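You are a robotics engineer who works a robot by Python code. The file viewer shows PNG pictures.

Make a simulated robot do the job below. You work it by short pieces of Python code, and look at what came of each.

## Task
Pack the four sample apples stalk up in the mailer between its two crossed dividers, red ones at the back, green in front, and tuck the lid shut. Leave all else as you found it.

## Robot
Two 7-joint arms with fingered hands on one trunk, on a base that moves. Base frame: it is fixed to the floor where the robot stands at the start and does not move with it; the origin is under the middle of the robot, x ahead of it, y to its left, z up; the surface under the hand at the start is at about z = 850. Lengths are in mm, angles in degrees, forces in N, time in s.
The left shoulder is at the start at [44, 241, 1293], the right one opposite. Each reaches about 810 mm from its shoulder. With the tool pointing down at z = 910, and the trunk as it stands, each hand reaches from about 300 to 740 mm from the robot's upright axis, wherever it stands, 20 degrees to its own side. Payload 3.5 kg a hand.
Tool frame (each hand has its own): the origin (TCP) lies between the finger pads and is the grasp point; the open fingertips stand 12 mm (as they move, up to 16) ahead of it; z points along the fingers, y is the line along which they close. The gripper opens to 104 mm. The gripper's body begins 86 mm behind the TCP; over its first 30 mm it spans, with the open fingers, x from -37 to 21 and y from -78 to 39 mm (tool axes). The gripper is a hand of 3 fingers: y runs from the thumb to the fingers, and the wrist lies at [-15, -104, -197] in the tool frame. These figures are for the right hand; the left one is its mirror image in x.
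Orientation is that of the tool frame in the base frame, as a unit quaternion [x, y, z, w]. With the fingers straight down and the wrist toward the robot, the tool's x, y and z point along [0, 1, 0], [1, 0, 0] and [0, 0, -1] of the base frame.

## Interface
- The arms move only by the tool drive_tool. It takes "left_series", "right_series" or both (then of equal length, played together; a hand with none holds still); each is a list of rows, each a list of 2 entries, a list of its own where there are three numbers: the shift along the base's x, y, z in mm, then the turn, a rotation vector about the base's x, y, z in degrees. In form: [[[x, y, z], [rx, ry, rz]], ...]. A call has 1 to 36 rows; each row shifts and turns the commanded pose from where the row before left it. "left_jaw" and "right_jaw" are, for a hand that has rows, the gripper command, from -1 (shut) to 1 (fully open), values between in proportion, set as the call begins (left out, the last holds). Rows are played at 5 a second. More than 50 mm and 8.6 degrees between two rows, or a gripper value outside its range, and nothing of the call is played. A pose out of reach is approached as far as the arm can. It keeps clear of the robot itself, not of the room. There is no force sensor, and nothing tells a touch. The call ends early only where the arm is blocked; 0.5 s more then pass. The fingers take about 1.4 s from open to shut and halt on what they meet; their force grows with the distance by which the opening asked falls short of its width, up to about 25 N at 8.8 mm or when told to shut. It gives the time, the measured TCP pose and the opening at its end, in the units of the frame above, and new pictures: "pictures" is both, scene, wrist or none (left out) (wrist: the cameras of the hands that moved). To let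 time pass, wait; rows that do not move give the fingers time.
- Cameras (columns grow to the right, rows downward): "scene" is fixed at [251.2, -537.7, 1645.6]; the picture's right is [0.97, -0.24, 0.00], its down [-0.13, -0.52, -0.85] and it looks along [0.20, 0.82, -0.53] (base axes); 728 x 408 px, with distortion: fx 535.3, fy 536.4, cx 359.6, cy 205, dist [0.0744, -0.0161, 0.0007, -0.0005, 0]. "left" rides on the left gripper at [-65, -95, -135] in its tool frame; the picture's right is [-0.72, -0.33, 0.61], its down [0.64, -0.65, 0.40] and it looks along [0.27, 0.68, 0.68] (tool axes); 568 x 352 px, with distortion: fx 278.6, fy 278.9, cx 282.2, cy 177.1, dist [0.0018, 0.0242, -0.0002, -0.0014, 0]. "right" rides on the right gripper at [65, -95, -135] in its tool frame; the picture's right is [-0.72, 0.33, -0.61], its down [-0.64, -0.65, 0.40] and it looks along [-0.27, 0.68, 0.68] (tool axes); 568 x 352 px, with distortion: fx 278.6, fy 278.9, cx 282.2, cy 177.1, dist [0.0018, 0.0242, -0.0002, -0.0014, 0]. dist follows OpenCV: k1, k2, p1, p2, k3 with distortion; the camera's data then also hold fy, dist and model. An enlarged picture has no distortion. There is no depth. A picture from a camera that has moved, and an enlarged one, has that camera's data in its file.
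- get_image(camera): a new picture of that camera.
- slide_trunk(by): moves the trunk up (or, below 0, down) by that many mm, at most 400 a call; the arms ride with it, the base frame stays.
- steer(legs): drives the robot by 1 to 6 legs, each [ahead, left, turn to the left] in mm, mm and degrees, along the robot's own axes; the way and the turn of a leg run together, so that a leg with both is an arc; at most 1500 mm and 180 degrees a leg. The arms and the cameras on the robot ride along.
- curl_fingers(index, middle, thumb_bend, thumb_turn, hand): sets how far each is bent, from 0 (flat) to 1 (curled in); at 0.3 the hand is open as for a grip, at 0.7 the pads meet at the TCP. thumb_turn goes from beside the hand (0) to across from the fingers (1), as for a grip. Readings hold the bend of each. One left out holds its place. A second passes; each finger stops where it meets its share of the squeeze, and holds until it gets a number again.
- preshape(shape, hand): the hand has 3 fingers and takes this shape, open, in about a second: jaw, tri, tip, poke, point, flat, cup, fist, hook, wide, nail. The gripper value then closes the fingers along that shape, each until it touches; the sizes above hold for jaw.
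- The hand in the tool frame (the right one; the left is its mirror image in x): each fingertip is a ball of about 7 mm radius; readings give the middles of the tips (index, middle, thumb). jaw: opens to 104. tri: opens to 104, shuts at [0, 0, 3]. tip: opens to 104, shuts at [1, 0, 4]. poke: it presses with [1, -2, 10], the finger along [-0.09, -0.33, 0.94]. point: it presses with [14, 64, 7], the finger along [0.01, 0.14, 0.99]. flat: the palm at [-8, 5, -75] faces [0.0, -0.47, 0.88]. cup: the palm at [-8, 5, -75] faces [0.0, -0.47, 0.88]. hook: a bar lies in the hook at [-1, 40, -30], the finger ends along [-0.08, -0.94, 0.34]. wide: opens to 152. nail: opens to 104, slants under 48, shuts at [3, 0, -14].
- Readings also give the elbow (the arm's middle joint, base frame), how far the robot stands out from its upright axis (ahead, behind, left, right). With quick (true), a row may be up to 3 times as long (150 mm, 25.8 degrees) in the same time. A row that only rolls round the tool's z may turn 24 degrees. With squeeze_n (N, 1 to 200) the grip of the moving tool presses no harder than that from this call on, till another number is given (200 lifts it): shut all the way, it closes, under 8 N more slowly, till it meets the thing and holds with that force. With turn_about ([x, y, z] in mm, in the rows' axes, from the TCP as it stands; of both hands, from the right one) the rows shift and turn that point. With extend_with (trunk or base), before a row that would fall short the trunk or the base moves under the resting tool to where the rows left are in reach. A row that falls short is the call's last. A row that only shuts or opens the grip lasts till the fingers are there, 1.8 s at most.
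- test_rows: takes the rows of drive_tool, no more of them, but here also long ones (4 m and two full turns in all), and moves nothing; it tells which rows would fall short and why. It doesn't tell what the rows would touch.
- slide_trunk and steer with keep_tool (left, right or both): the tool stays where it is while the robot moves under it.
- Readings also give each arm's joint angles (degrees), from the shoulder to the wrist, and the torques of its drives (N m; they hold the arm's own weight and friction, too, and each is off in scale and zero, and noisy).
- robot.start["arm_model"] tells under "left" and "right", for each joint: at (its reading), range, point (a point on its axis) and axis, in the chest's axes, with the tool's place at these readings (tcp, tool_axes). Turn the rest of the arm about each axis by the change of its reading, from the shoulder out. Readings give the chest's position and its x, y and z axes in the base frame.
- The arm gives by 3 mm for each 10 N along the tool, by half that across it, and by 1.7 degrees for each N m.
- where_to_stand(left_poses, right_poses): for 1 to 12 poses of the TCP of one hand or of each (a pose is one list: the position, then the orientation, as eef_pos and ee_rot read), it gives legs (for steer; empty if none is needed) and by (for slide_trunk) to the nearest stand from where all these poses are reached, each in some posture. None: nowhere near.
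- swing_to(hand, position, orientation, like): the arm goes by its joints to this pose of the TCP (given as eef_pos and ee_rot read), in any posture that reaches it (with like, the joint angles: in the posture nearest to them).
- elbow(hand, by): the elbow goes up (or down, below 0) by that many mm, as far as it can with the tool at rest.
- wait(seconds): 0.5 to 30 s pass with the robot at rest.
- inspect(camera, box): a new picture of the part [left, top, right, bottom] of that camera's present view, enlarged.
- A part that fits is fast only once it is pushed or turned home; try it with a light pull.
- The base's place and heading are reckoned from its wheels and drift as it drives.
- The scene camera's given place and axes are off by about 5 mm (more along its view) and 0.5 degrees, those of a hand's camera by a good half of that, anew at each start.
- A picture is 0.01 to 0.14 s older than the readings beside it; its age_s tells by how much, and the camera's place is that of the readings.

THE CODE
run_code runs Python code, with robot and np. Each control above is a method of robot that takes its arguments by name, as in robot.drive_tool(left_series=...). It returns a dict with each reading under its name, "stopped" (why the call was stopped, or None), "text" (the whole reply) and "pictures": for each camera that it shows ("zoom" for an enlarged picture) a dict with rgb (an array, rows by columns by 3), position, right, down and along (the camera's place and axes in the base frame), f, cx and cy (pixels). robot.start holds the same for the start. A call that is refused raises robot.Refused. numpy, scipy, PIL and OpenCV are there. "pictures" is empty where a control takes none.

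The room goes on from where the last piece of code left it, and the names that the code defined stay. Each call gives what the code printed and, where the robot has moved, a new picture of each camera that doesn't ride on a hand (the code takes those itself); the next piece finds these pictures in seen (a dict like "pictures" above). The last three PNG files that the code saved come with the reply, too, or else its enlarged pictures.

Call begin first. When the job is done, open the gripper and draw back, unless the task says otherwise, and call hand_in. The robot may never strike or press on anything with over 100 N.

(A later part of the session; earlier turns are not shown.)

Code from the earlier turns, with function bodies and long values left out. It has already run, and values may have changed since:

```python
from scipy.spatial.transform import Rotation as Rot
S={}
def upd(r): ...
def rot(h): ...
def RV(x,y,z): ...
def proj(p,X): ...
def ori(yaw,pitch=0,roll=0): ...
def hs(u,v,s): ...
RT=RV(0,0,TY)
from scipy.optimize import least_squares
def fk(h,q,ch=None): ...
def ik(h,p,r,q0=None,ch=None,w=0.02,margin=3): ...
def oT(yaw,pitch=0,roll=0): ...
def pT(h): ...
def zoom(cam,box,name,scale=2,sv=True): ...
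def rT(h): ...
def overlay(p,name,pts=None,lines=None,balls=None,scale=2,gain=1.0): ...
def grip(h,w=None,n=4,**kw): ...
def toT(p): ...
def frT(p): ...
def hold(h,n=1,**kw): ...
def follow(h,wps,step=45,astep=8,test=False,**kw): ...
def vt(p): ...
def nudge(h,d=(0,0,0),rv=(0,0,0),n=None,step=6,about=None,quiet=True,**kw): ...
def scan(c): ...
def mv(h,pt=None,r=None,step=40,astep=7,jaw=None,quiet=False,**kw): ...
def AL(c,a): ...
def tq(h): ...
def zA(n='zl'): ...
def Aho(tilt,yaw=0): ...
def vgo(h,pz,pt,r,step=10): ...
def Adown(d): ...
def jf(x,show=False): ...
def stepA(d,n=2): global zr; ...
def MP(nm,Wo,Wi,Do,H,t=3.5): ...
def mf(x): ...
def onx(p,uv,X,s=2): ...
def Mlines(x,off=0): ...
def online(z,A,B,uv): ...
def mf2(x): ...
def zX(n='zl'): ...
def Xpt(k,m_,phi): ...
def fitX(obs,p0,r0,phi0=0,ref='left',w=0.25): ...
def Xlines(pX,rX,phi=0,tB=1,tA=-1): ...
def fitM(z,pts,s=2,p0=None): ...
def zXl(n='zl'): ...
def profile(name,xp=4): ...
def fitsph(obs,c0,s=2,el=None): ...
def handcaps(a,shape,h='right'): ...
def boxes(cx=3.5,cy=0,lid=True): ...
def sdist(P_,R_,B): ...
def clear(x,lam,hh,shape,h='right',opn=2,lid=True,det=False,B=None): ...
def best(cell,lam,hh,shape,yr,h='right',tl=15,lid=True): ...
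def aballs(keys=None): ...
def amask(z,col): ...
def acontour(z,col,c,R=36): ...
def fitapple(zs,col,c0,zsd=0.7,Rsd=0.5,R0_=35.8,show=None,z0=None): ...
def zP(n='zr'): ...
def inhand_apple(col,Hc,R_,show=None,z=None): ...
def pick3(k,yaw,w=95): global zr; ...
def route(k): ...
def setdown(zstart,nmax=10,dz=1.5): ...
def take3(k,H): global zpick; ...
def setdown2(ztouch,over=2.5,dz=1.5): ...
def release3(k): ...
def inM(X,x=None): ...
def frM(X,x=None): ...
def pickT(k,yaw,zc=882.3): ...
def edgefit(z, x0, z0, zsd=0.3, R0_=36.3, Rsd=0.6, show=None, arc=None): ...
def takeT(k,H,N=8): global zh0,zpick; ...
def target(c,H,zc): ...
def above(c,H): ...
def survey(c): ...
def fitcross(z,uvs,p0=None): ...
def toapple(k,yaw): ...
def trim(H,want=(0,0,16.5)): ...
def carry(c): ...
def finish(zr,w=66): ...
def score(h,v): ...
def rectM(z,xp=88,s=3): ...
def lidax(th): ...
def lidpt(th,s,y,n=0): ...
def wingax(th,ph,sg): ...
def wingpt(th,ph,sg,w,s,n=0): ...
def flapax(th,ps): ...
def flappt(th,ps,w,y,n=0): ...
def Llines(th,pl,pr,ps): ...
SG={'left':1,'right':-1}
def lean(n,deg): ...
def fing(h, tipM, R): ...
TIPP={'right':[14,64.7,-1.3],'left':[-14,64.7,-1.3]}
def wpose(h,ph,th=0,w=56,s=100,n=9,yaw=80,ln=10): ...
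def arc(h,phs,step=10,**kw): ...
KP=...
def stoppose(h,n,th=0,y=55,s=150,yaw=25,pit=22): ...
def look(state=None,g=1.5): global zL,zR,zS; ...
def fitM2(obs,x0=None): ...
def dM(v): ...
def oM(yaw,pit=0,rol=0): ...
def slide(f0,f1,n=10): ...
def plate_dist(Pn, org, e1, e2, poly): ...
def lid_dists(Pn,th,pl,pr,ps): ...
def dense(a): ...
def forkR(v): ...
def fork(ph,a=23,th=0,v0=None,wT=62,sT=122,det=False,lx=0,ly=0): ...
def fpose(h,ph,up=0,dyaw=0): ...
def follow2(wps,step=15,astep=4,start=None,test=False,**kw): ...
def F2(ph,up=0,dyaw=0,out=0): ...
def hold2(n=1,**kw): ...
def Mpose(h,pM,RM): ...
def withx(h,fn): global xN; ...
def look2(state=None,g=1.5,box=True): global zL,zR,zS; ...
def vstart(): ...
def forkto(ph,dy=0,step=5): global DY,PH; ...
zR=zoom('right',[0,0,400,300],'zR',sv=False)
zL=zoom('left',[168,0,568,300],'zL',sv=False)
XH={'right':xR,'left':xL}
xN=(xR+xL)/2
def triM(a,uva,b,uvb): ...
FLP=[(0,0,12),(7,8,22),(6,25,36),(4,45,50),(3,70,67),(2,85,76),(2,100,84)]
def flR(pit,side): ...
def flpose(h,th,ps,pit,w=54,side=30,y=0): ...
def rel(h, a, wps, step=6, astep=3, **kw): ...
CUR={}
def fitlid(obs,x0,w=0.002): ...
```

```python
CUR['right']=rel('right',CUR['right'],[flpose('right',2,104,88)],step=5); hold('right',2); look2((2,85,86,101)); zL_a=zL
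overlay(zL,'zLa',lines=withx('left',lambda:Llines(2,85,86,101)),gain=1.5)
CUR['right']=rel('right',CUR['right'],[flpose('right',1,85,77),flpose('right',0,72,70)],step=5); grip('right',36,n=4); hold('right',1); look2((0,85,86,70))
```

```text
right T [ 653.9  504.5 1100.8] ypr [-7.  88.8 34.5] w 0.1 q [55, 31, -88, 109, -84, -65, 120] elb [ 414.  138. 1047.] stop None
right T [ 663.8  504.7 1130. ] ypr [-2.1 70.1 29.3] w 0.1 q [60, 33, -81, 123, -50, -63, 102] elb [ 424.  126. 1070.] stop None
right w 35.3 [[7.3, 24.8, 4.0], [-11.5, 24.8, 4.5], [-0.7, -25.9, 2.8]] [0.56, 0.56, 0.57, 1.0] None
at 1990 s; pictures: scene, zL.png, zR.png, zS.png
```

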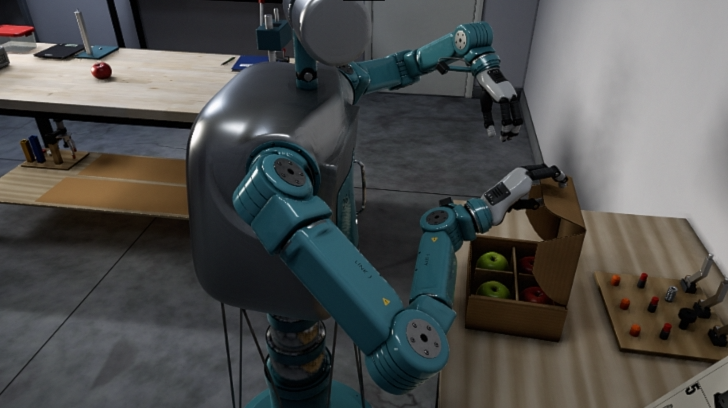

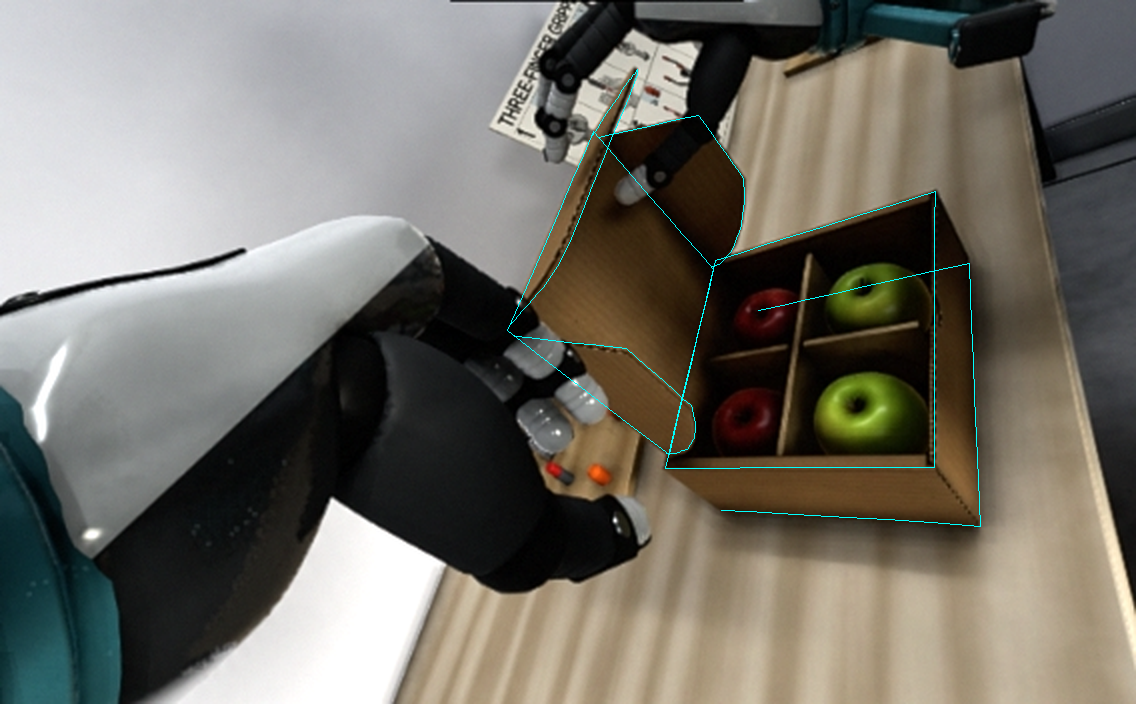

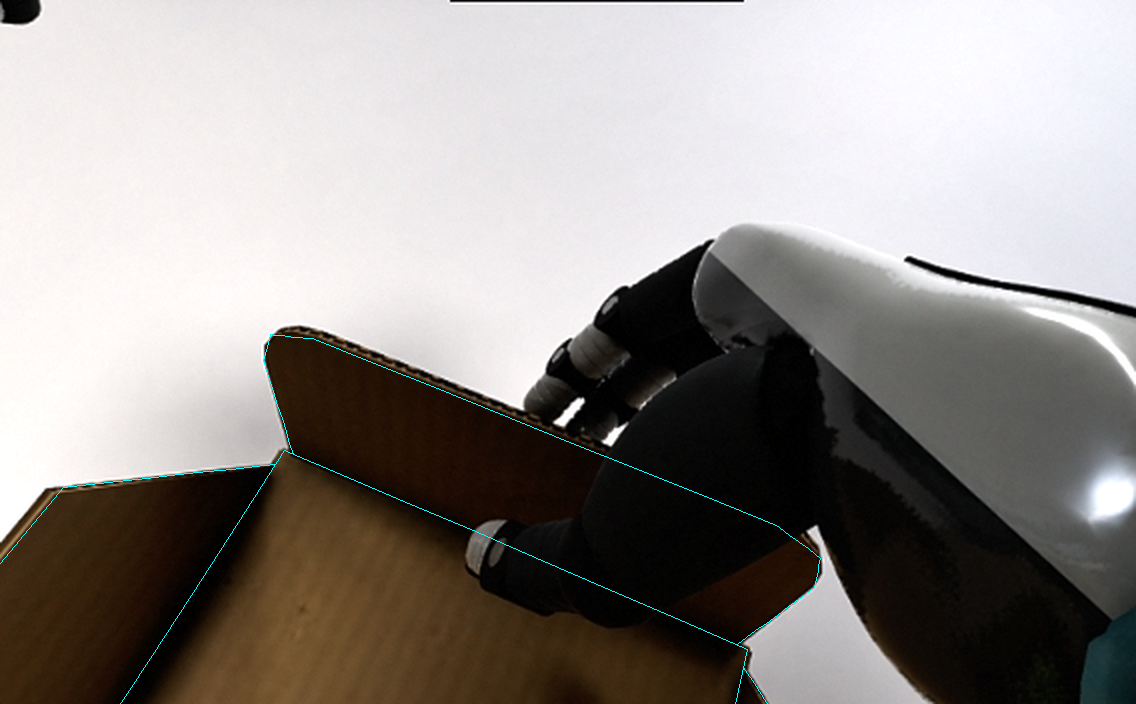

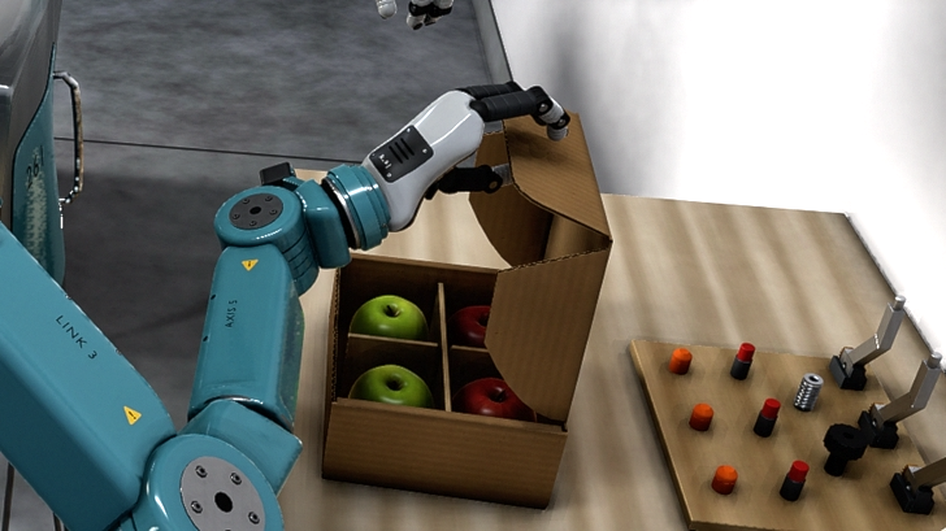

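```python
a_,_=flapax(0,68); nudge('right',dM(a_*48),step=10)
follow('right',[([570,400,1130],oT(20,40,15)),([555,320,1075],oT(48,12))],step=25,astep=6)
for h in SG: upd(robot.preshape(shape='point',hand=h))
def pointcaps():
    F=[([14,64.7,-1.3],[14,63,-18],[14,58,-43],[13,32,-82]),([-10,-8,-52],[-11,1,-33],[-14,30,-30],[-17,30,-80]),([18,33.7,-28],[14,8,-33],[6,-22,-55],[0,-35,-85])]; RR=[(7,7.5,8.5,10),(7,7.5,8.5,10),(8,10,14,18)]
    P_=[];R_=[]
    for f,r in zip(F,RR):
        f=np.array(f,float)
        for i in range(3):
            for t in np.linspace(0,1,6): P_.append(f[i]+(f[i+1]-f[i])*t); R_.append(r[i]+(r[i+1]-r[i])*t)
    for p,r in (([0,0,-100],30),([-8,-35,-118],32),([-15,-65,-145],42),([-15,-104,-197],52),([65,-95,-135],25)): P_.append(p);R_.append(r)
    return np.array(P_,float),np.array(R_)
PC,PR=pointcaps()
def lidfing(th,s=None,n=9.0,y=-8,yaw=75):
    # given as a right-hand pose in the mailer frame (mirrored for the left)
    s=156-66*(max(th,0)/60)**1.5 if s is None else s
    R=RV(0,max(22-th*0.8,-8),0)*ori(yaw); tip=lidpt(th,s,y,-n); return tip-R.apply(TIPP['right']),R
q=np.array(S['left_joint angles'])
for th,s,n in [(0,200,20)]+[(t,None,9) for t in (0,10,20,30,40,50,60)]+[(68,90,9),(90,150,9)]:
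    pM,R=lidfing(th,s,n); W_=pM+R.apply(PC); D=lid_dists(W_[2:],th,86,85,68); p,r=Mpose('left',pM,R); q,e=ik('left',frT(p),r,q)
    print(th,p.round(),q.round(),round(e,1),toT(fk('left',q)[2])[3].round(),{k:round(float((d-PR[2:]).min()),1) for k,d in D.items()})
```

```text
!! ['right hand out of reach, approached as far as the arm can: row 3 (row 3: joint 4 at its end (1 is at the shoulder); short by 14.0 mm and 4.0 degrees)'] None
right T [ 601.   466.5 1139.5] ypr [10.1 59.1 20.2] w 35.3 q [63, 45, -79, 144, -28, -67, 92] elb [ 404.   72. 1099.] stop None
0 [ 732.  579. 1137.] [ 103.   -2.  -56.   11.   95. -102.  -51.] 20.5 [ 500.  714. 1276.] {'lid': 31.1, 'flap': 31.1, 'L': 103.2, 'R': 64.1}
0 [ 721.  580. 1093.] [  99.   -2.  -56.   11.   95. -100.  -53.] 6.9 [ 503.  713. 1254.] {'lid': 2.3, 'flap': 4.8, 'L': 94.3, 'R': 25.2}
10 [ 695.  581. 1088.] [ 87.  15. -54.  56.  94. -93. -34.] 0.0 [ 498.  804. 1193.] {'lid': 2.1, 'flap': 2.1, 'L': 94.3, 'R': 22.0}
20 [ 672.  582. 1074.] [ 80.  24. -53.  78.  90. -87. -27.] 0.0 [ 482.  846. 1164.] {'lid': -0.8, 'flap': -0.8, 'L': 94.3, 'R': 16.3}
30 [ 654.  583. 1055.] [ 74.  29. -53.  93.  84. -81. -24.] 0.0 [ 463.  874. 1140.] {'lid': -0.9, 'flap': 0.4, 'L': 94.4, 'R': 10.3}
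40 [ 643.  583. 1033.] [ 70.  34. -54. 102.  78. -75. -22.] 0.0 [ 446.  893. 1123.] {'lid': 1.6, 'flap': 7.3, 'L': 94.4, 'R': 8.7}
50 [ 638.  583. 1011.] [ 66.  34. -54. 104.  76. -73. -23.] 0.0 [ 438.  896. 1109.] {'lid': 4.3, 'flap': 22.3, 'L': 94.5, 'R': 16.6}
60 [640. 583. 988.] [ 64.  34. -55. 103.  75. -71. -24.] 0.0 [ 433.  896. 1100.] {'lid': 5.2, 'flap': 41.4, 'L': 94.6, 'R': 23.3}
68 [633. 584. 978.] [ 62.  35. -55. 104.  73. -70. -24.] 0.0 [ 428.  899. 1094.] {'lid': 5.7, 'flap': 48.5, 'L': 94.7, 'R': 27.9}
90 [563. 587. 945.] [ 53.  41. -56. 120.  66. -67. -15.] 0.0 [ 389.  927. 1072.] {'lid': 6.6, 'flap': 17.9, 'L': 94.8, 'R': 35.9}
at 1996 s; pictures: scene
```

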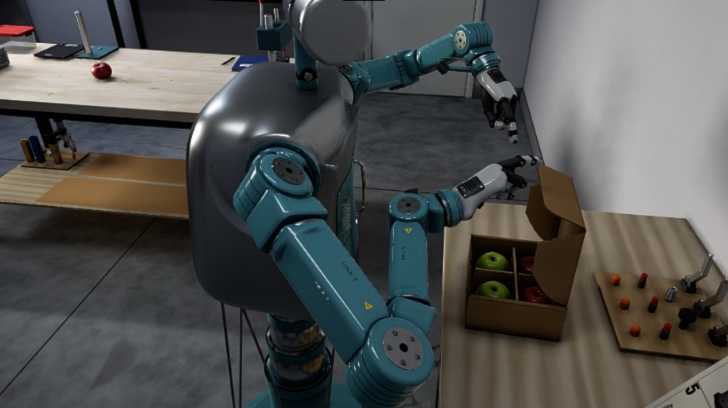

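```python
follow('right',[([605,380,1135],oT(20,45,20)),([580,320,1100],oT(40,20,5)),([560,320,1075],oT(48,12))],step=25,astep=6)
def lidfing(th,s=None,n=9.0,y=-8,yaw=75):
    s=np.interp(th,[0,22,35,50,60],[163,160,142,108,90]) if s is None else s
    R=RV(0,np.interp(th,[0,25,60],[8,10,-4]),0)*ori(yaw); tip=lidpt(th,s,y,-n); return tip-R.apply(TIPP['right']),R
q=np.array(S['left_joint angles'])
for th,s,n in [(0,200,20),(0,163,20)]+[(t,None,9) for t in (0,10,20,30,40,50,60)]+[(68,90,9),(90,150,9)]:
    pM,R=lidfing(th,s,n); W_=pM+R.apply(PC); D=lid_dists(W_[2:],th,86,85,68); p,r=Mpose('left',pM,R); q,e=ik('left',frT(p),r,q)
    print(th,p.round(),q.round(),round(e,1),toT(fk('left',q)[2])[3].round(),{k:round(float((d-PR[2:]).min()),1) for k,d in D.items()})
```

```text
!! ['right hand out of reach, approached as far as the arm can: row 1 (row 1: joint 4 at its end (1 is at the shoulder); short by 19.0 mm and 4.0 degrees)'] None
right T [ 599.3  465.3 1138.9] ypr [10.5 58.8 20.3] w 96.1 q [63, 46, -78, 144, -27, -66, 92] elb [ 402.   69. 1106.] stop None
0 [ 733.  579. 1137.] [ 96.   9. -53.  41.  91. -94. -42.] 0.1 [ 504.  773. 1239.] {'lid': 30.5, 'flap': 30.5, 'L': 103.0, 'R': 62.3}
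0 [ 733.  579. 1100.] [ 91.  11. -53.  46.  90. -91. -42.] 0.0 [ 503.  781. 1213.] {'lid': 11.8, 'flap': 11.9, 'L': 95.8, 'R': 30.6}
0 [ 722.  580. 1100.] [ 89.  14. -53.  52.  90. -91. -39.] 0.0 [ 501.  794. 1204.] {'lid': 0.8, 'flap': 1.0, 'L': 94.2, 'R': 28.9}
10 [ 693.  581. 1097.] [ 85.  18. -52.  65.  91. -91. -31.] 0.0 [ 494.  819. 1187.] {'lid': 2.0, 'flap': 3.0, 'L': 94.2, 'R': 29.5}
20 [ 666.  582. 1090.] [ 82.  22. -52.  75.  92. -91. -26.] 0.0 [ 486.  838. 1172.] {'lid': 3.1, 'flap': 4.9, 'L': 94.4, 'R': 30.1}
30 [ 646.  583. 1070.] [ 78.  26. -52.  85.  90. -88. -22.] 0.0 [ 475.  856. 1152.] {'lid': 4.0, 'flap': 6.8, 'L': 94.5, 'R': 23.7}
40 [ 636.  584. 1042.] [ 73.  29. -53.  93.  87. -83. -22.] 0.0 [ 461.  874. 1134.] {'lid': 4.5, 'flap': 10.7, 'L': 94.5, 'R': 18.6}
50 [ 636.  584. 1012.] [ 69.  32. -54.  97.  83. -77. -23.] 0.0 [ 449.  884. 1118.] {'lid': 5.0, 'flap': 27.9, 'L': 94.6, 'R': 22.0}
60 [639. 583. 989.] [ 66.  33. -55.  99.  78. -73. -25.] 0.0 [ 440.  890. 1105.] {'lid': 5.4, 'flap': 45.0, 'L': 94.7, 'R': 25.8}
68 [633. 584. 978.] [ 64.  34. -56. 101.  77. -72. -24.] 0.0 [ 434.  893. 1099.] {'lid': 5.9, 'flap': 51.6, 'L': 94.7, 'R': 29.9}
90 [563. 587. 945.] [ 55.  40. -56. 117.  70. -69. -16.] 0.0 [ 396.  922. 1075.] {'lid': 6.7, 'flap': 18.3, 'L': 94.8, 'R': 35.6}
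at 1997 s; pictures: scene
```

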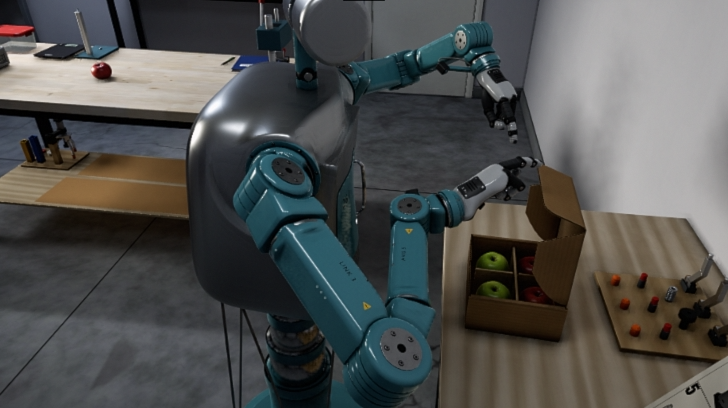

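```python
def simw(h,wps,state,n=4,caps=None):
    P_,R_=caps or (PC,PR); P_=P_*([-1,1,1] if h=='left' else 1); p0,r0=pT(h),rot(h); q=np.array(S[h+'_joint angles'])
    for pt,r in wps:
        rv=(r*r0.inv()).as_rotvec()
        for t in np.linspace(0,1,n+1)[1:]:
            p=p0+(np.array(pt)-p0)*t; rr=Rot.from_rotvec(rv*t)*r0; q,e=ik(h,frT(p),rr,q,margin=1); W_=inM(p+(RT.inv()*rr).apply(P_),XH[h]); D=lid_dists(W_,*state)
            print(p.round(),q.round().astype(int).tolist(),round(e,1),'elb',toT(fk(h,q)[2])[3].round(),'lid clr',round(min(float((d-R_).min()) for d in D.values())),'box',round(float(sdist(W_,R_,boxes(lid=False)).min())))
        p0,r0=np.array(pt,float),r
wp=[([600,420,1090],oT(20,52,18)),([595,330,1075],oT(45,28,5)),([565,315,1070],oT(50,12))]
simw('right',wp,(0,85,86,68))
```

```text
[ 599.  454. 1127.] [64, 50, -80, 143, -27, -61, 96] 2.9 elb [ 390.   51. 1114.] lid clr 38 box 178
[ 600.  443. 1114.] [64, 54, -80, 143, -27, -55, 98] 0.7 elb [ 375.   35. 1122.] lid clr 27 box 174
[ 600.  431. 1102.] [63, 58, -80, 142, -27, -50, 100] 0.0 elb [ 361.   22. 1130.] lid clr 15 box 165
[ 600.  420. 1090.] [63, 62, -80, 141, -27, -44, 103] 0.0 elb [ 347.   11. 1137.] lid clr 6 box 155
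[ 599.  398. 1086.] [70, 69, -83, 140, -15, -33, 97] 0.0 elb [ 329.   -7. 1169.] lid clr 5 box 161
[ 598.  375. 1082.] [82, 74, -90, 138, 3, -24, 85] 0.0 elb [ 314.  -18. 1197.] lid clr 17 box 169
[ 596.  352. 1079.] [102, 76, -107, 135, 31, -16, 61] 0.0 elb [ 304.  -23. 1227.] lid clr 30 box 172
[ 595.  330. 1075.] [110, 77, -111, 130, 77, -17, 16] 0.0 elb [ 298.  -25. 1237.] lid clr 35 box 164
[ 588.  326. 1074.] [112, 77, -111, 131, 81, -23, 13] 0.0 elb [ 298.  -24. 1241.] lid clr 35 box 159
[ 580.  322. 1072.] [114, 77, -111, 131, 83, -28, 12] 0.0 elb [ 300.  -24. 1245.] lid clr 38 box 154
[ 572.  319. 1071.] [116, 76, -111, 132, 85, -33, 11] 0.0 elb [ 303.  -22. 1250.] lid clr 42 box 149
[ 565.  315. 1070.] [118, 75, -111, 132, 87, -38, 10] 0.0 elb [ 307.  -20. 1256.] lid clr 49 box 143
at 1997 s; pictures: none, as the robot has not moved
```

```python
def evalw(h,wps,state,n=3):
    P_,R_=PC*([-1,1,1] if h=='left' else 1),PR; p0,r0=pT(h),rot(h); q=np.array(S[h+'_joint angles']); o=[]
    for pt,r in wps:
        rv=(r*r0.inv()).as_rotvec()
        for t in np.linspace(0,1,n+1)[1:]:
            p=p0+(np.array(pt)-p0)*t; rr=Rot.from_rotvec(rv*t)*r0; wr=p+(RT.inv()*rr).apply([-15 if h=='right' else 15,-104,-197]); W_=inM(p+(RT.inv()*rr).apply(P_),XH[h]); D=lid_dists(W_,*state)
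            o.append((np.linalg.norm(wr-SH[h]),min(float((d-R_).min()) for d in D.values())))
        p0,r0=np.array(pt,float),r
    return np.array(o).round()
SH={h:toT(fk(h,np.array(S[h+'_joint angles']))[2])[1] for h in SG}; print(SH, np.linalg.norm(pT('right')+rT('right').apply([-15,-104,-197])-SH['right']))
for wp in ([([625,470,1190],oT(10,35,20)),([640,380,1200],oT(25,15,12)),([590,320,1100],oT(48,10))],
           [([610,480,1170],oT(8,40,15)),([610,440,1170],oT(10,15,10)),([600,330,1120],oT(40,5))]):
    print(evalw('right',wp,(0,85,86,68)).T)
simw('right',wp,(0,85,86,68),n=3)
```

```text
{'left': array([ 202.97,  744.47, 1225.81]), 'right': array([ 205.04,  263.48, 1225.77])} 236.35462211501041
[[235. 247. 271. 289. 316. 348. 334. 323. 314.]
 [ 50.  58.  69.  74.  85.  85.  46.  23.  41.]]
[[232. 237. 250. 261. 279. 303. 301. 309. 323.]
 [ 50.  55.  61.  60.  55.  48.  26.   8.  30.]]
[ 603.  470. 1149.] [71, 41, -78, 143, -13, -74, 89] 7.6 elb [ 429.   86. 1125.] lid clr 50 box 208
[ 606.  475. 1160.] [77, 37, -74, 143, 1, -82, 86] 2.9 elb [ 450.  104. 1146.] lid clr 55 box 231
[ 610.  480. 1170.] [82, 33, -71, 141, 13, -89, 85] 0.0 elb [ 467.  122. 1167.] lid clr 61 box 248
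[ 610.  467. 1170.] [85, 34, -67, 138, 28, -90, 82] 0.0 elb [ 466.  116. 1185.] lid clr 60 box 253
[ 610.  453. 1170.] [88, 35, -63, 134, 41, -91, 79] 0.0 elb [ 466.  111. 1202.] lid clr 55 box 254
[ 610.  440. 1170.] [91, 36, -62, 129, 53, -92, 76] 0.0 elb [ 465.  108. 1217.] lid clr 48 box 249
[ 607.  403. 1153.] [88, 45, -59, 129, 61, -84, 60] 0.0 elb [ 436.   69. 1208.] lid clr 26 box 227
[ 603.  367. 1137.] [85, 53, -57, 128, 70, -77, 43] 0.0 elb [ 407.   39. 1202.] lid clr 8 box 204
[ 600.  330. 1120.] [83, 58, -56, 124, 79, -74, 24] 0.0 elb [ 383.   20. 1199.] lid clr 30 box 183
at 1997 s; pictures: none, as the robot has not moved
```

```python
follow('right',[([625,470,1190],oT(10,35,20)),([640,380,1200],oT(25,15,12)),([595,305,1140],oT(45,10)),([570,315,1075],oT(50,12))],step=25,astep=5)
def LF(th,s=None,n=9.0): return Mpose('left',*lidfing(th,s,n))
wp=[([640,690,1170],oT(-70,5,0)),LF(0,215,18),LF(0,163,18)]
print(evalw('left',wp,(0,85,86,68),n=5).T); follow('left',wp,step=20,astep=5,test=True)
```

```text
right T [ 570.6  314.6 1073.8] ypr [50.  11.7 -0.3] w 96.1 q [76, 74, -64, 131, 84, -50, 8] elb [ 315.  -19. 1202.] stop None
[[351. 372. 393. 414. 435. 458. 483. 509. 536. 564. 562. 560. 558. 557.
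  555.]
 [ 66.  58.  52.  47.  44.  30.  31.  33.  35.  37.  28.  19.  12.   9.
    9.]]
every row is in reach
left fingertips at the last pose, as now bent (base frame): [[878.0, 142.0, 1098.0], [925.0, 200.0, 1154.0], [886.0, 173.0, 1127.0]]
at 2001 s; pictures: scene
```

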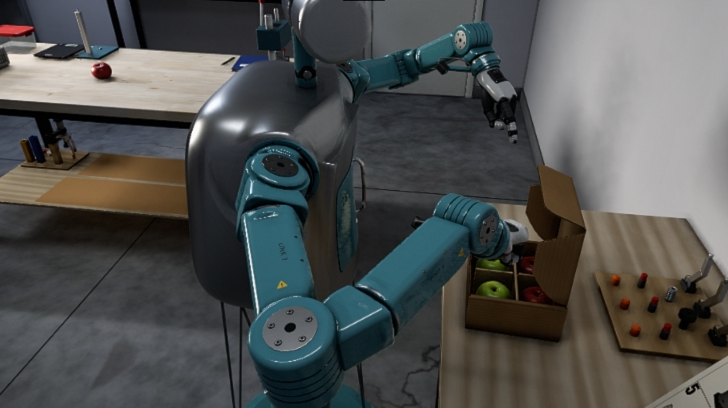

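```python
follow('left',wp,step=20,astep=5); CUR['left']=wp[-1]; hold('left',2); look2((0,85,86,68))
```

```text
left T [ 732.4  579.7 1097.9] ypr [-78.   -2.4  -8. ] w 96.1 q [90, 11, -54, 45, 91, -91, -43] elb [ 503.  777. 1214.] stop None
at 2005 s; pictures: scene, zL.png, zR.png, zS.png
```

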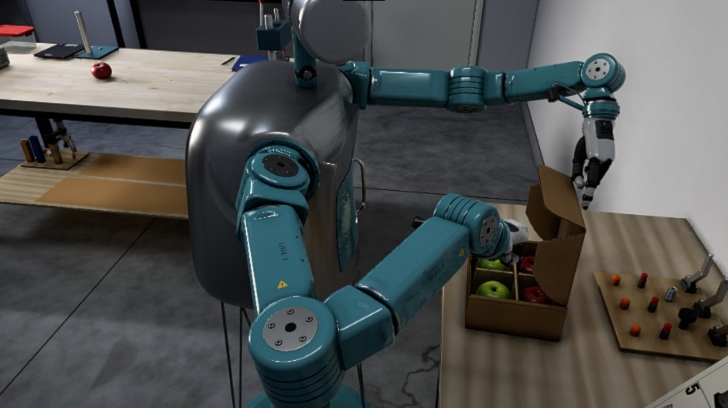

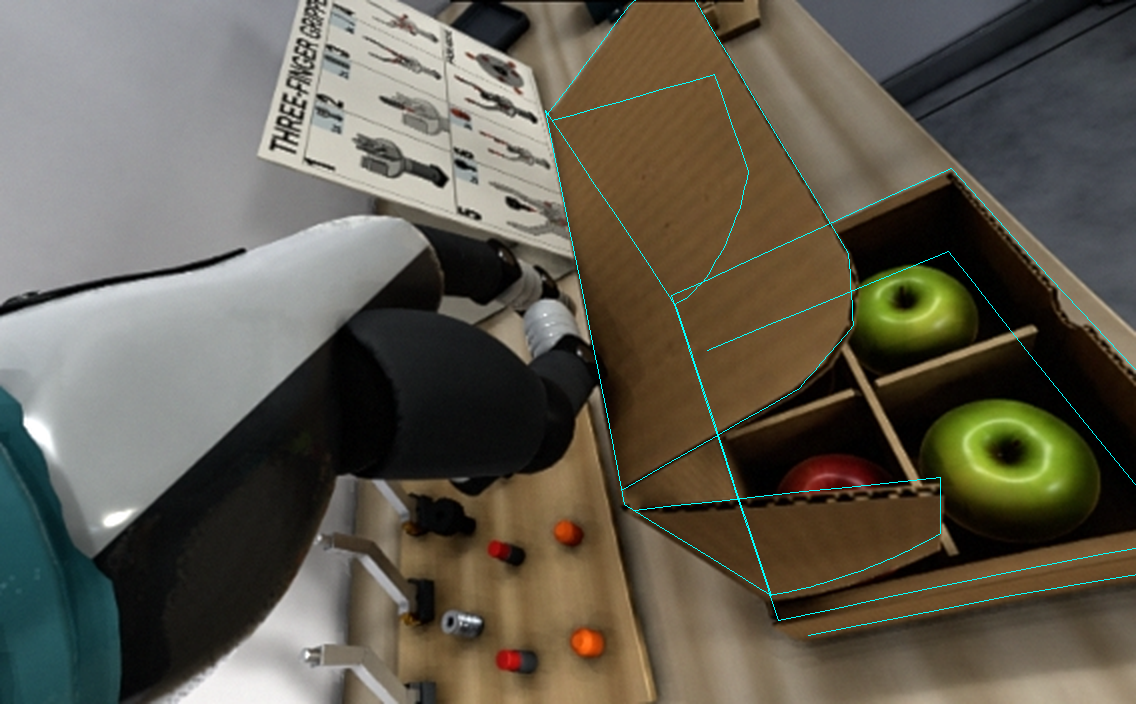

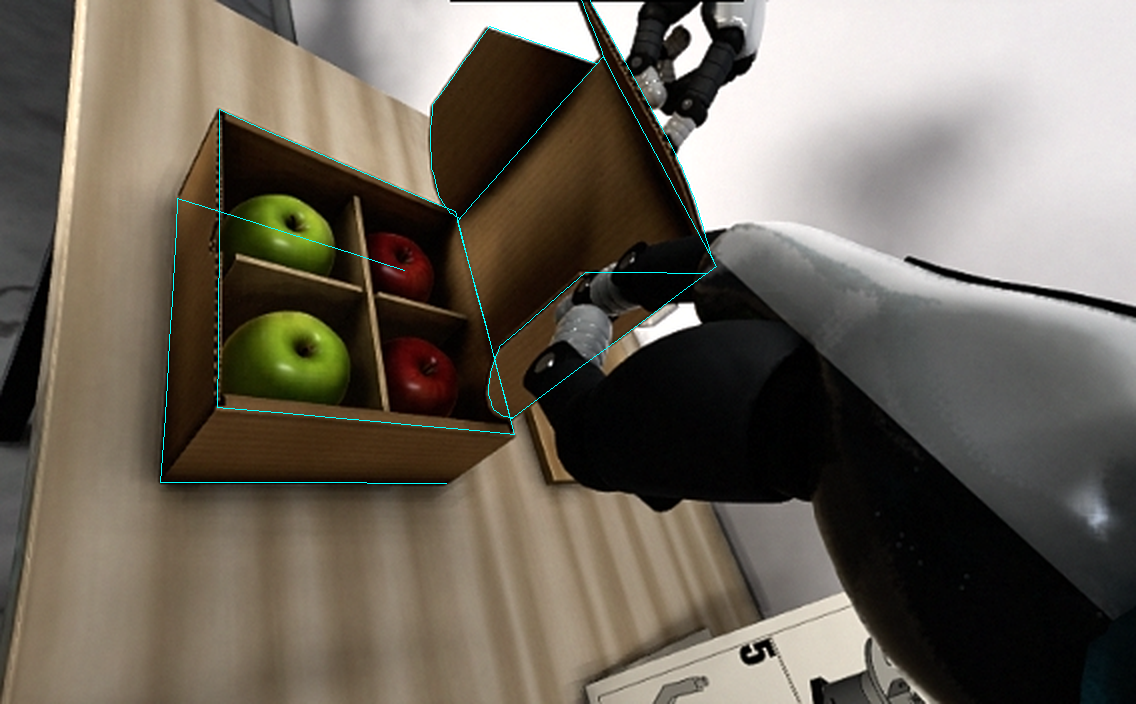

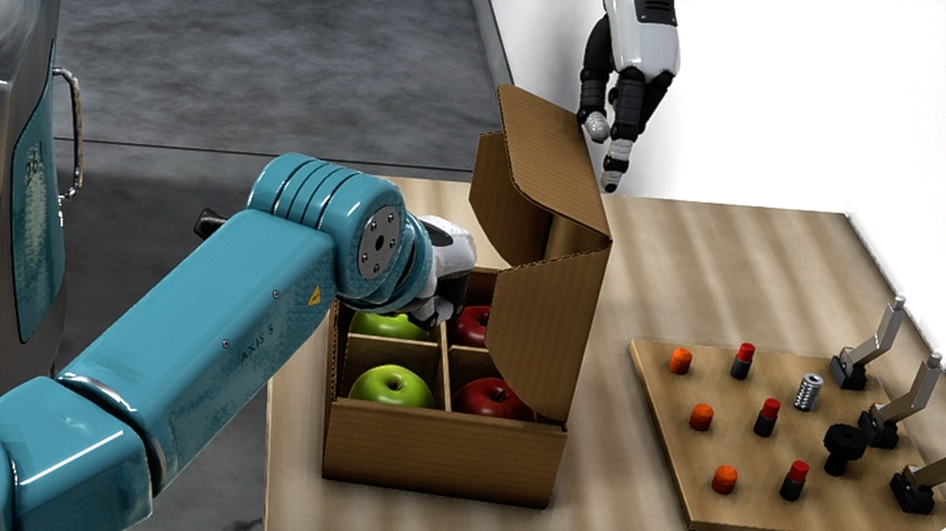

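```python
CUR['left']=rel('left',CUR['left'],[LF(t) for t in (0,8,15,22)],step=6); hold('left',1); look2((22,85,86,68))
```

```text
left T [ 662.3  581.8 1086.8] ypr [-77.8  -2.5  -9.5] w 96.1 q [83, 23, -55, 76, 94, -89, -25] elb [ 488.  844. 1176.] stop None
at 2009 s; pictures: scene, zL.png, zR.png, zS.png
```

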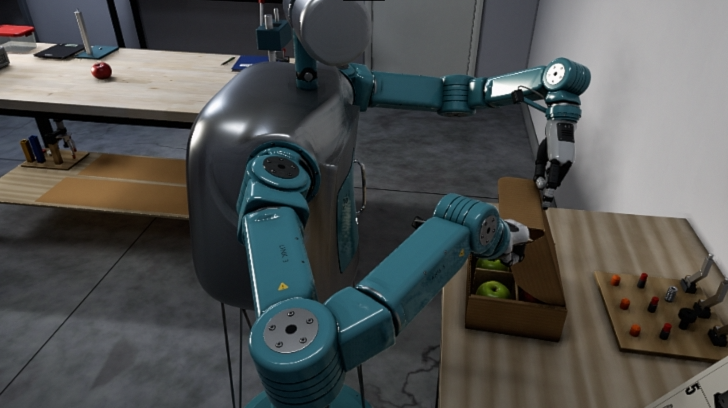

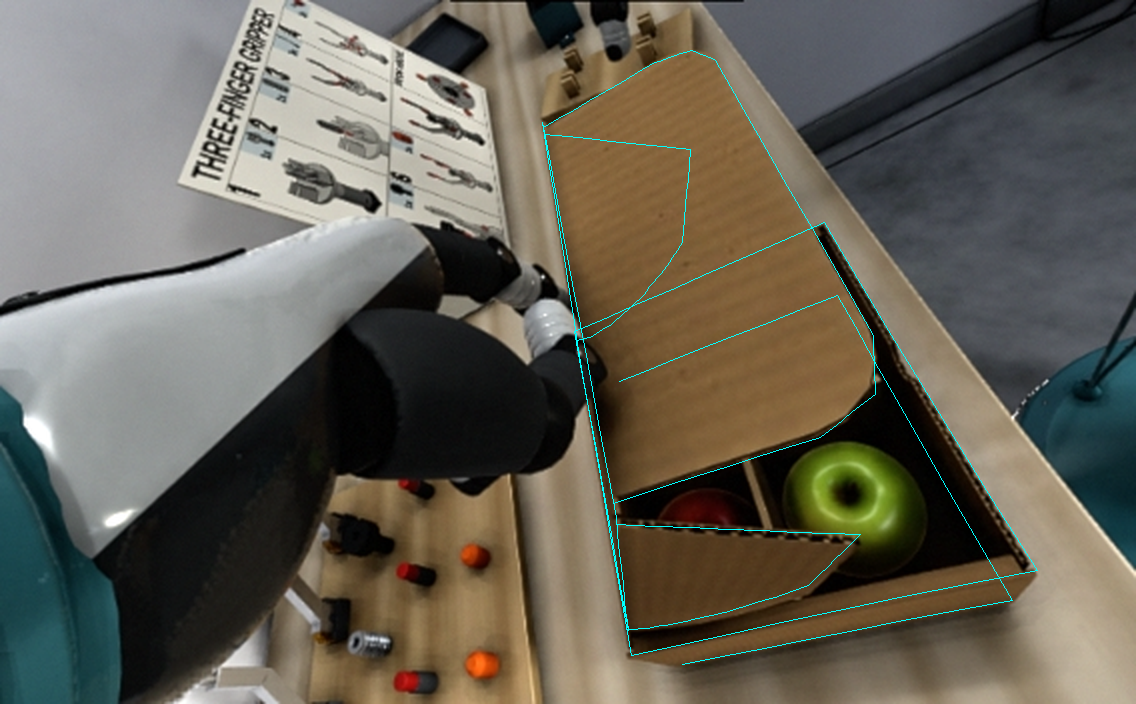

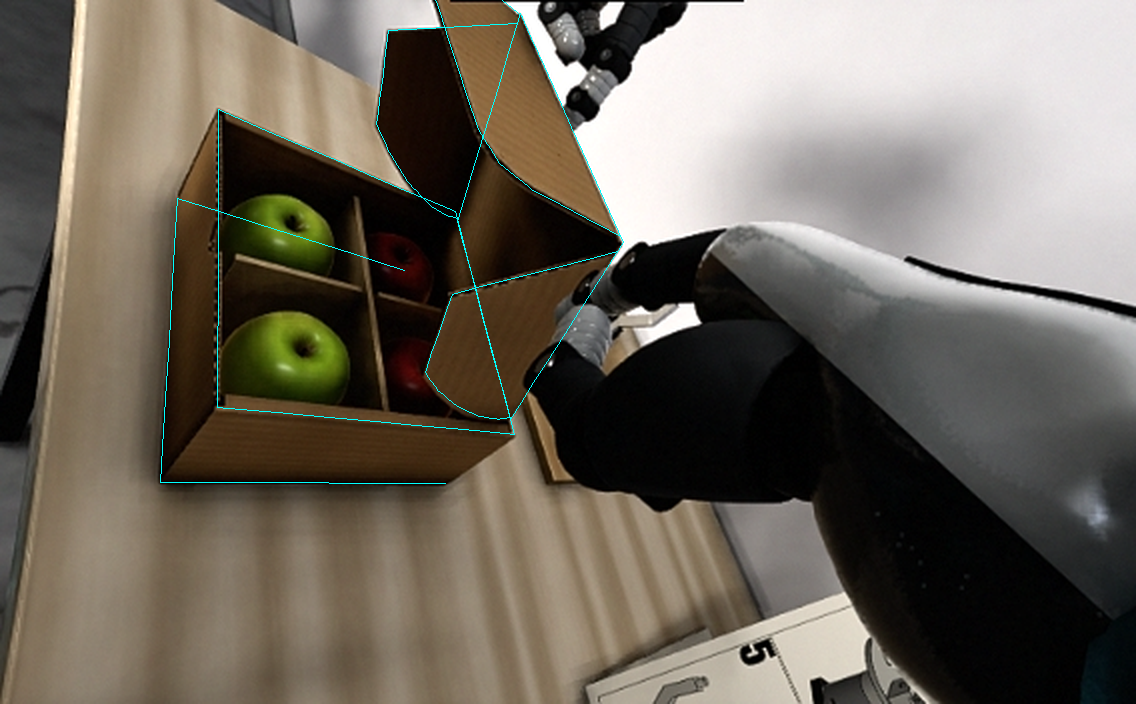

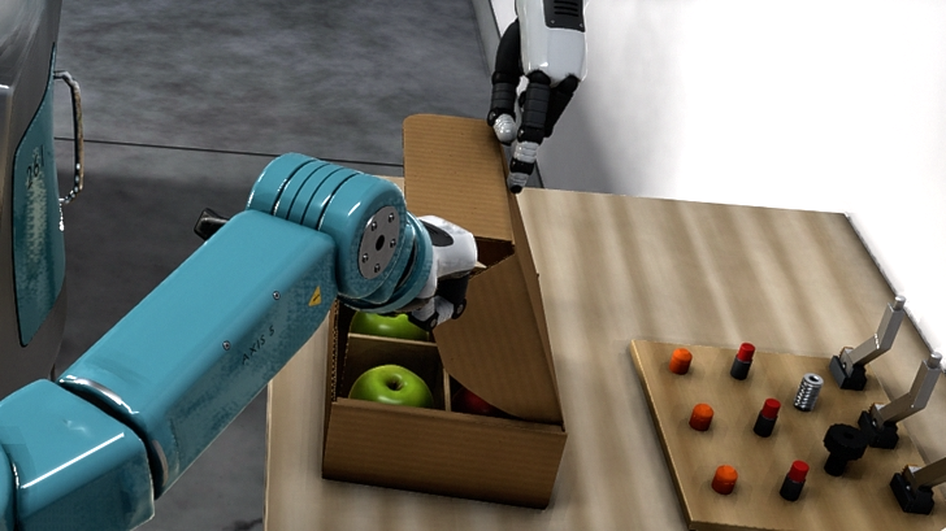

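```python
CUR['left']=rel('left',CUR['left'],[LF(t) for t in (29,36)],step=5); hold('left',1); look2((36,86,86,68))
```

```text
left T [ 638.6  581.8 1055.2] ypr [-77.4  -1.6  -5.7] w 96.1 q [76, 29, -55, 90, 90, -84, -21] elb [ 469.  868. 1148.] stop None
at 2012 s; pictures: scene, zL.png, zR.png, zS.png
```

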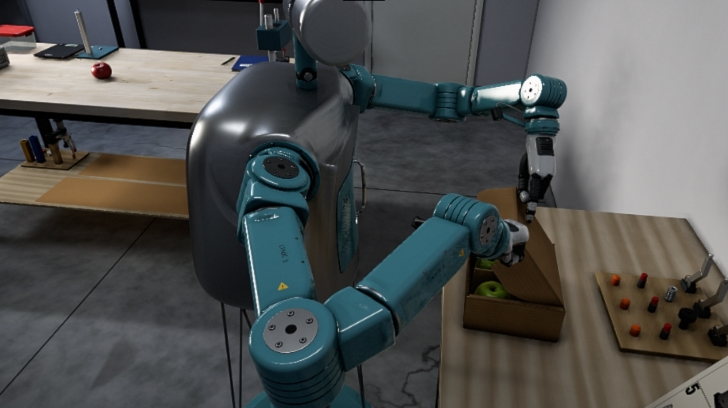

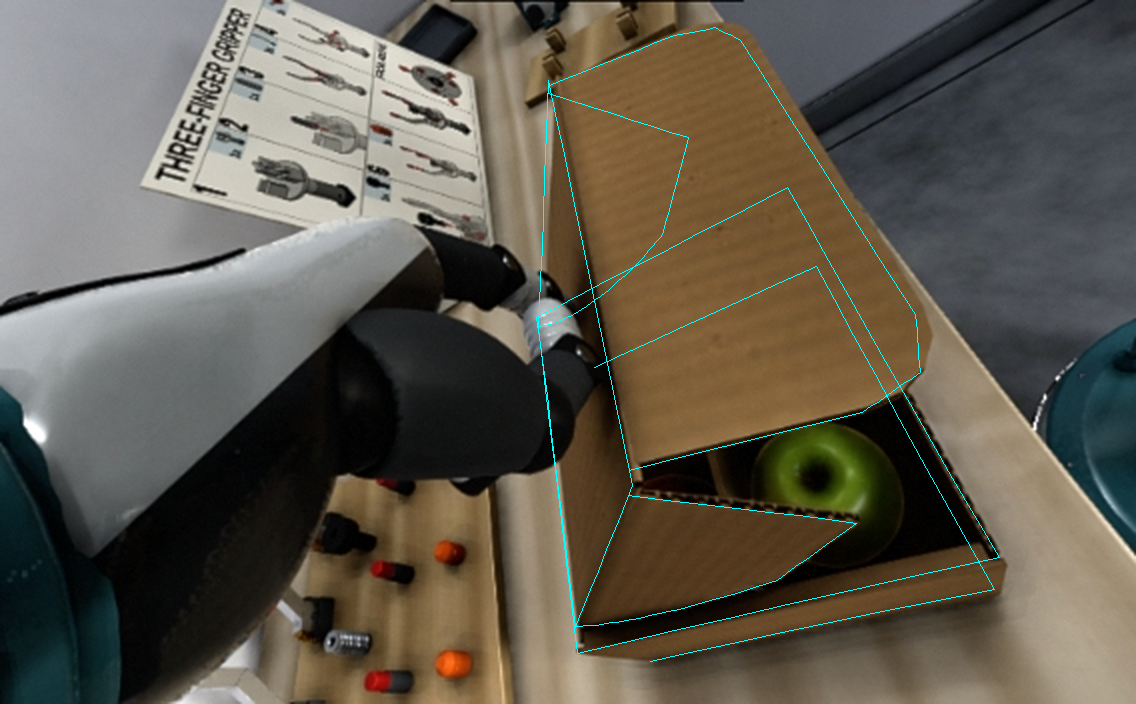

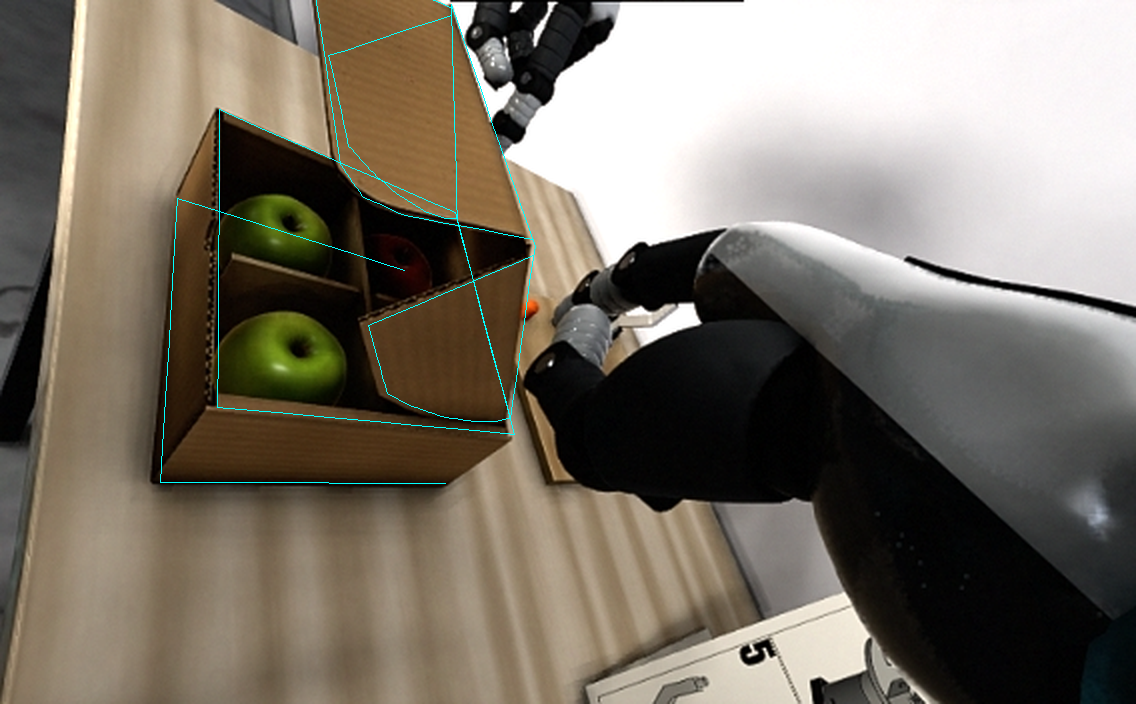

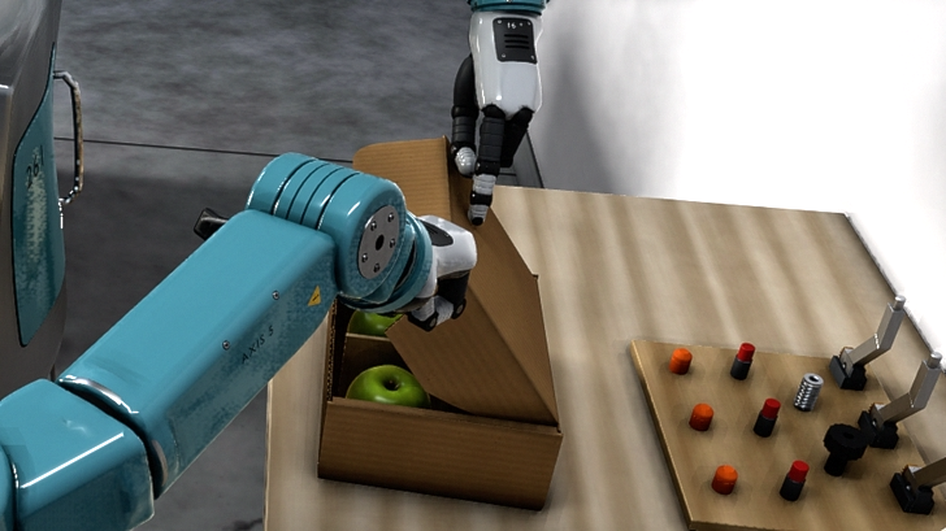

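```python
z1=zoom('right',[180,170,270,230],'z1',sv=False); z2=zoom('left',[280,270,440,345],'z2',sv=False); z3=zoom('scene',[485,280,570,320],'z3',sv=False)
overlay(z1,'z1',gain=2.0); overlay(z2,'z2',gain=2.0); overlay(z3,'z3',gain=2.0,scale=1.5)
xR=fitM2([(zR,dict(flot=(216,109),flob=(176,197),frot=(207,407),frob=(152,483),brob=(443,485),brot=(511,436)))],XH['right']); print(xR[:4]-XH['right'][:4])
```

```text
mailer [625.  508.3 854.9  -3.1] rms 0.38 shift from home [ 7.7  0.6  1.3 -2.9]
[-2.39 -0.33 -0.59 -0.58]
at 2012 s; pictures: z1.png, z2.png, z3.png
```

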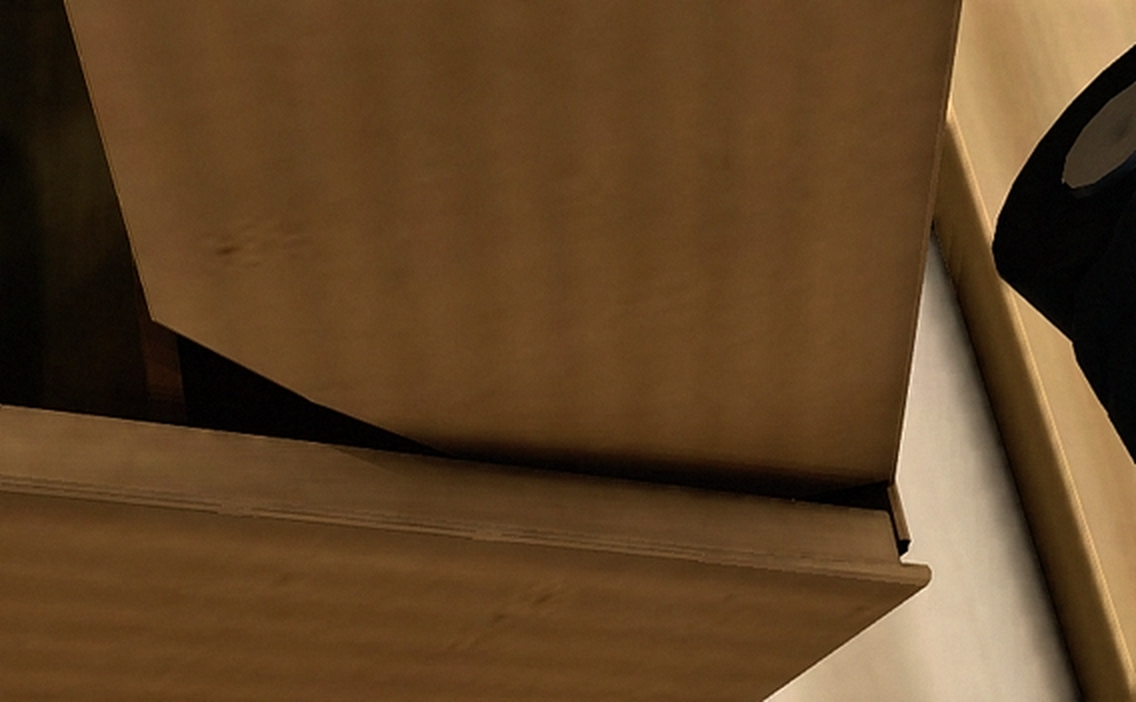

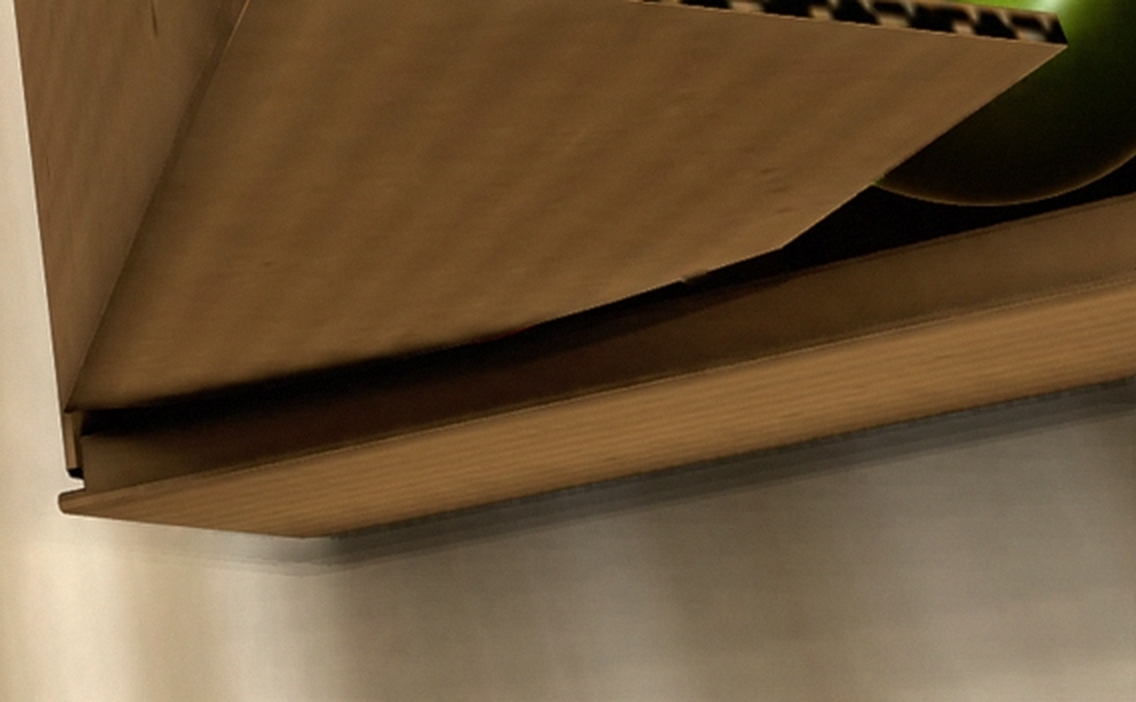

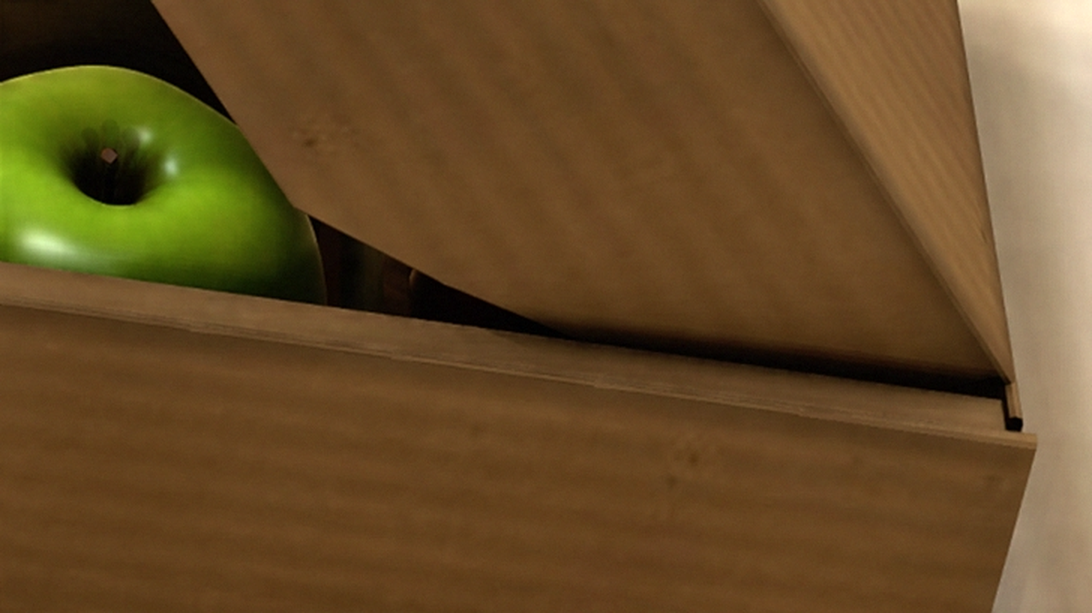

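```python
for h in SG: XH[h][:4]+=[-2.4,-0.3,0,-0.6]
xN=(XH['left']+XH['right'])/2
CUR['left']=rel('left',CUR['left'],[LF(t) for t in (42,48)],step=4); hold('left',1); look2((48,89,89,68))
```

```text
left T [ 634.6  583.8 1019. ] ypr [-78.1  -0.1  -1.4] w 0.0 q [71, 32, -56, 96, 85, -78, -23] elb [ 452.  883. 1126.] stop None
at 2014 s; pictures: scene, zL.png, zR.png, zS.png
```

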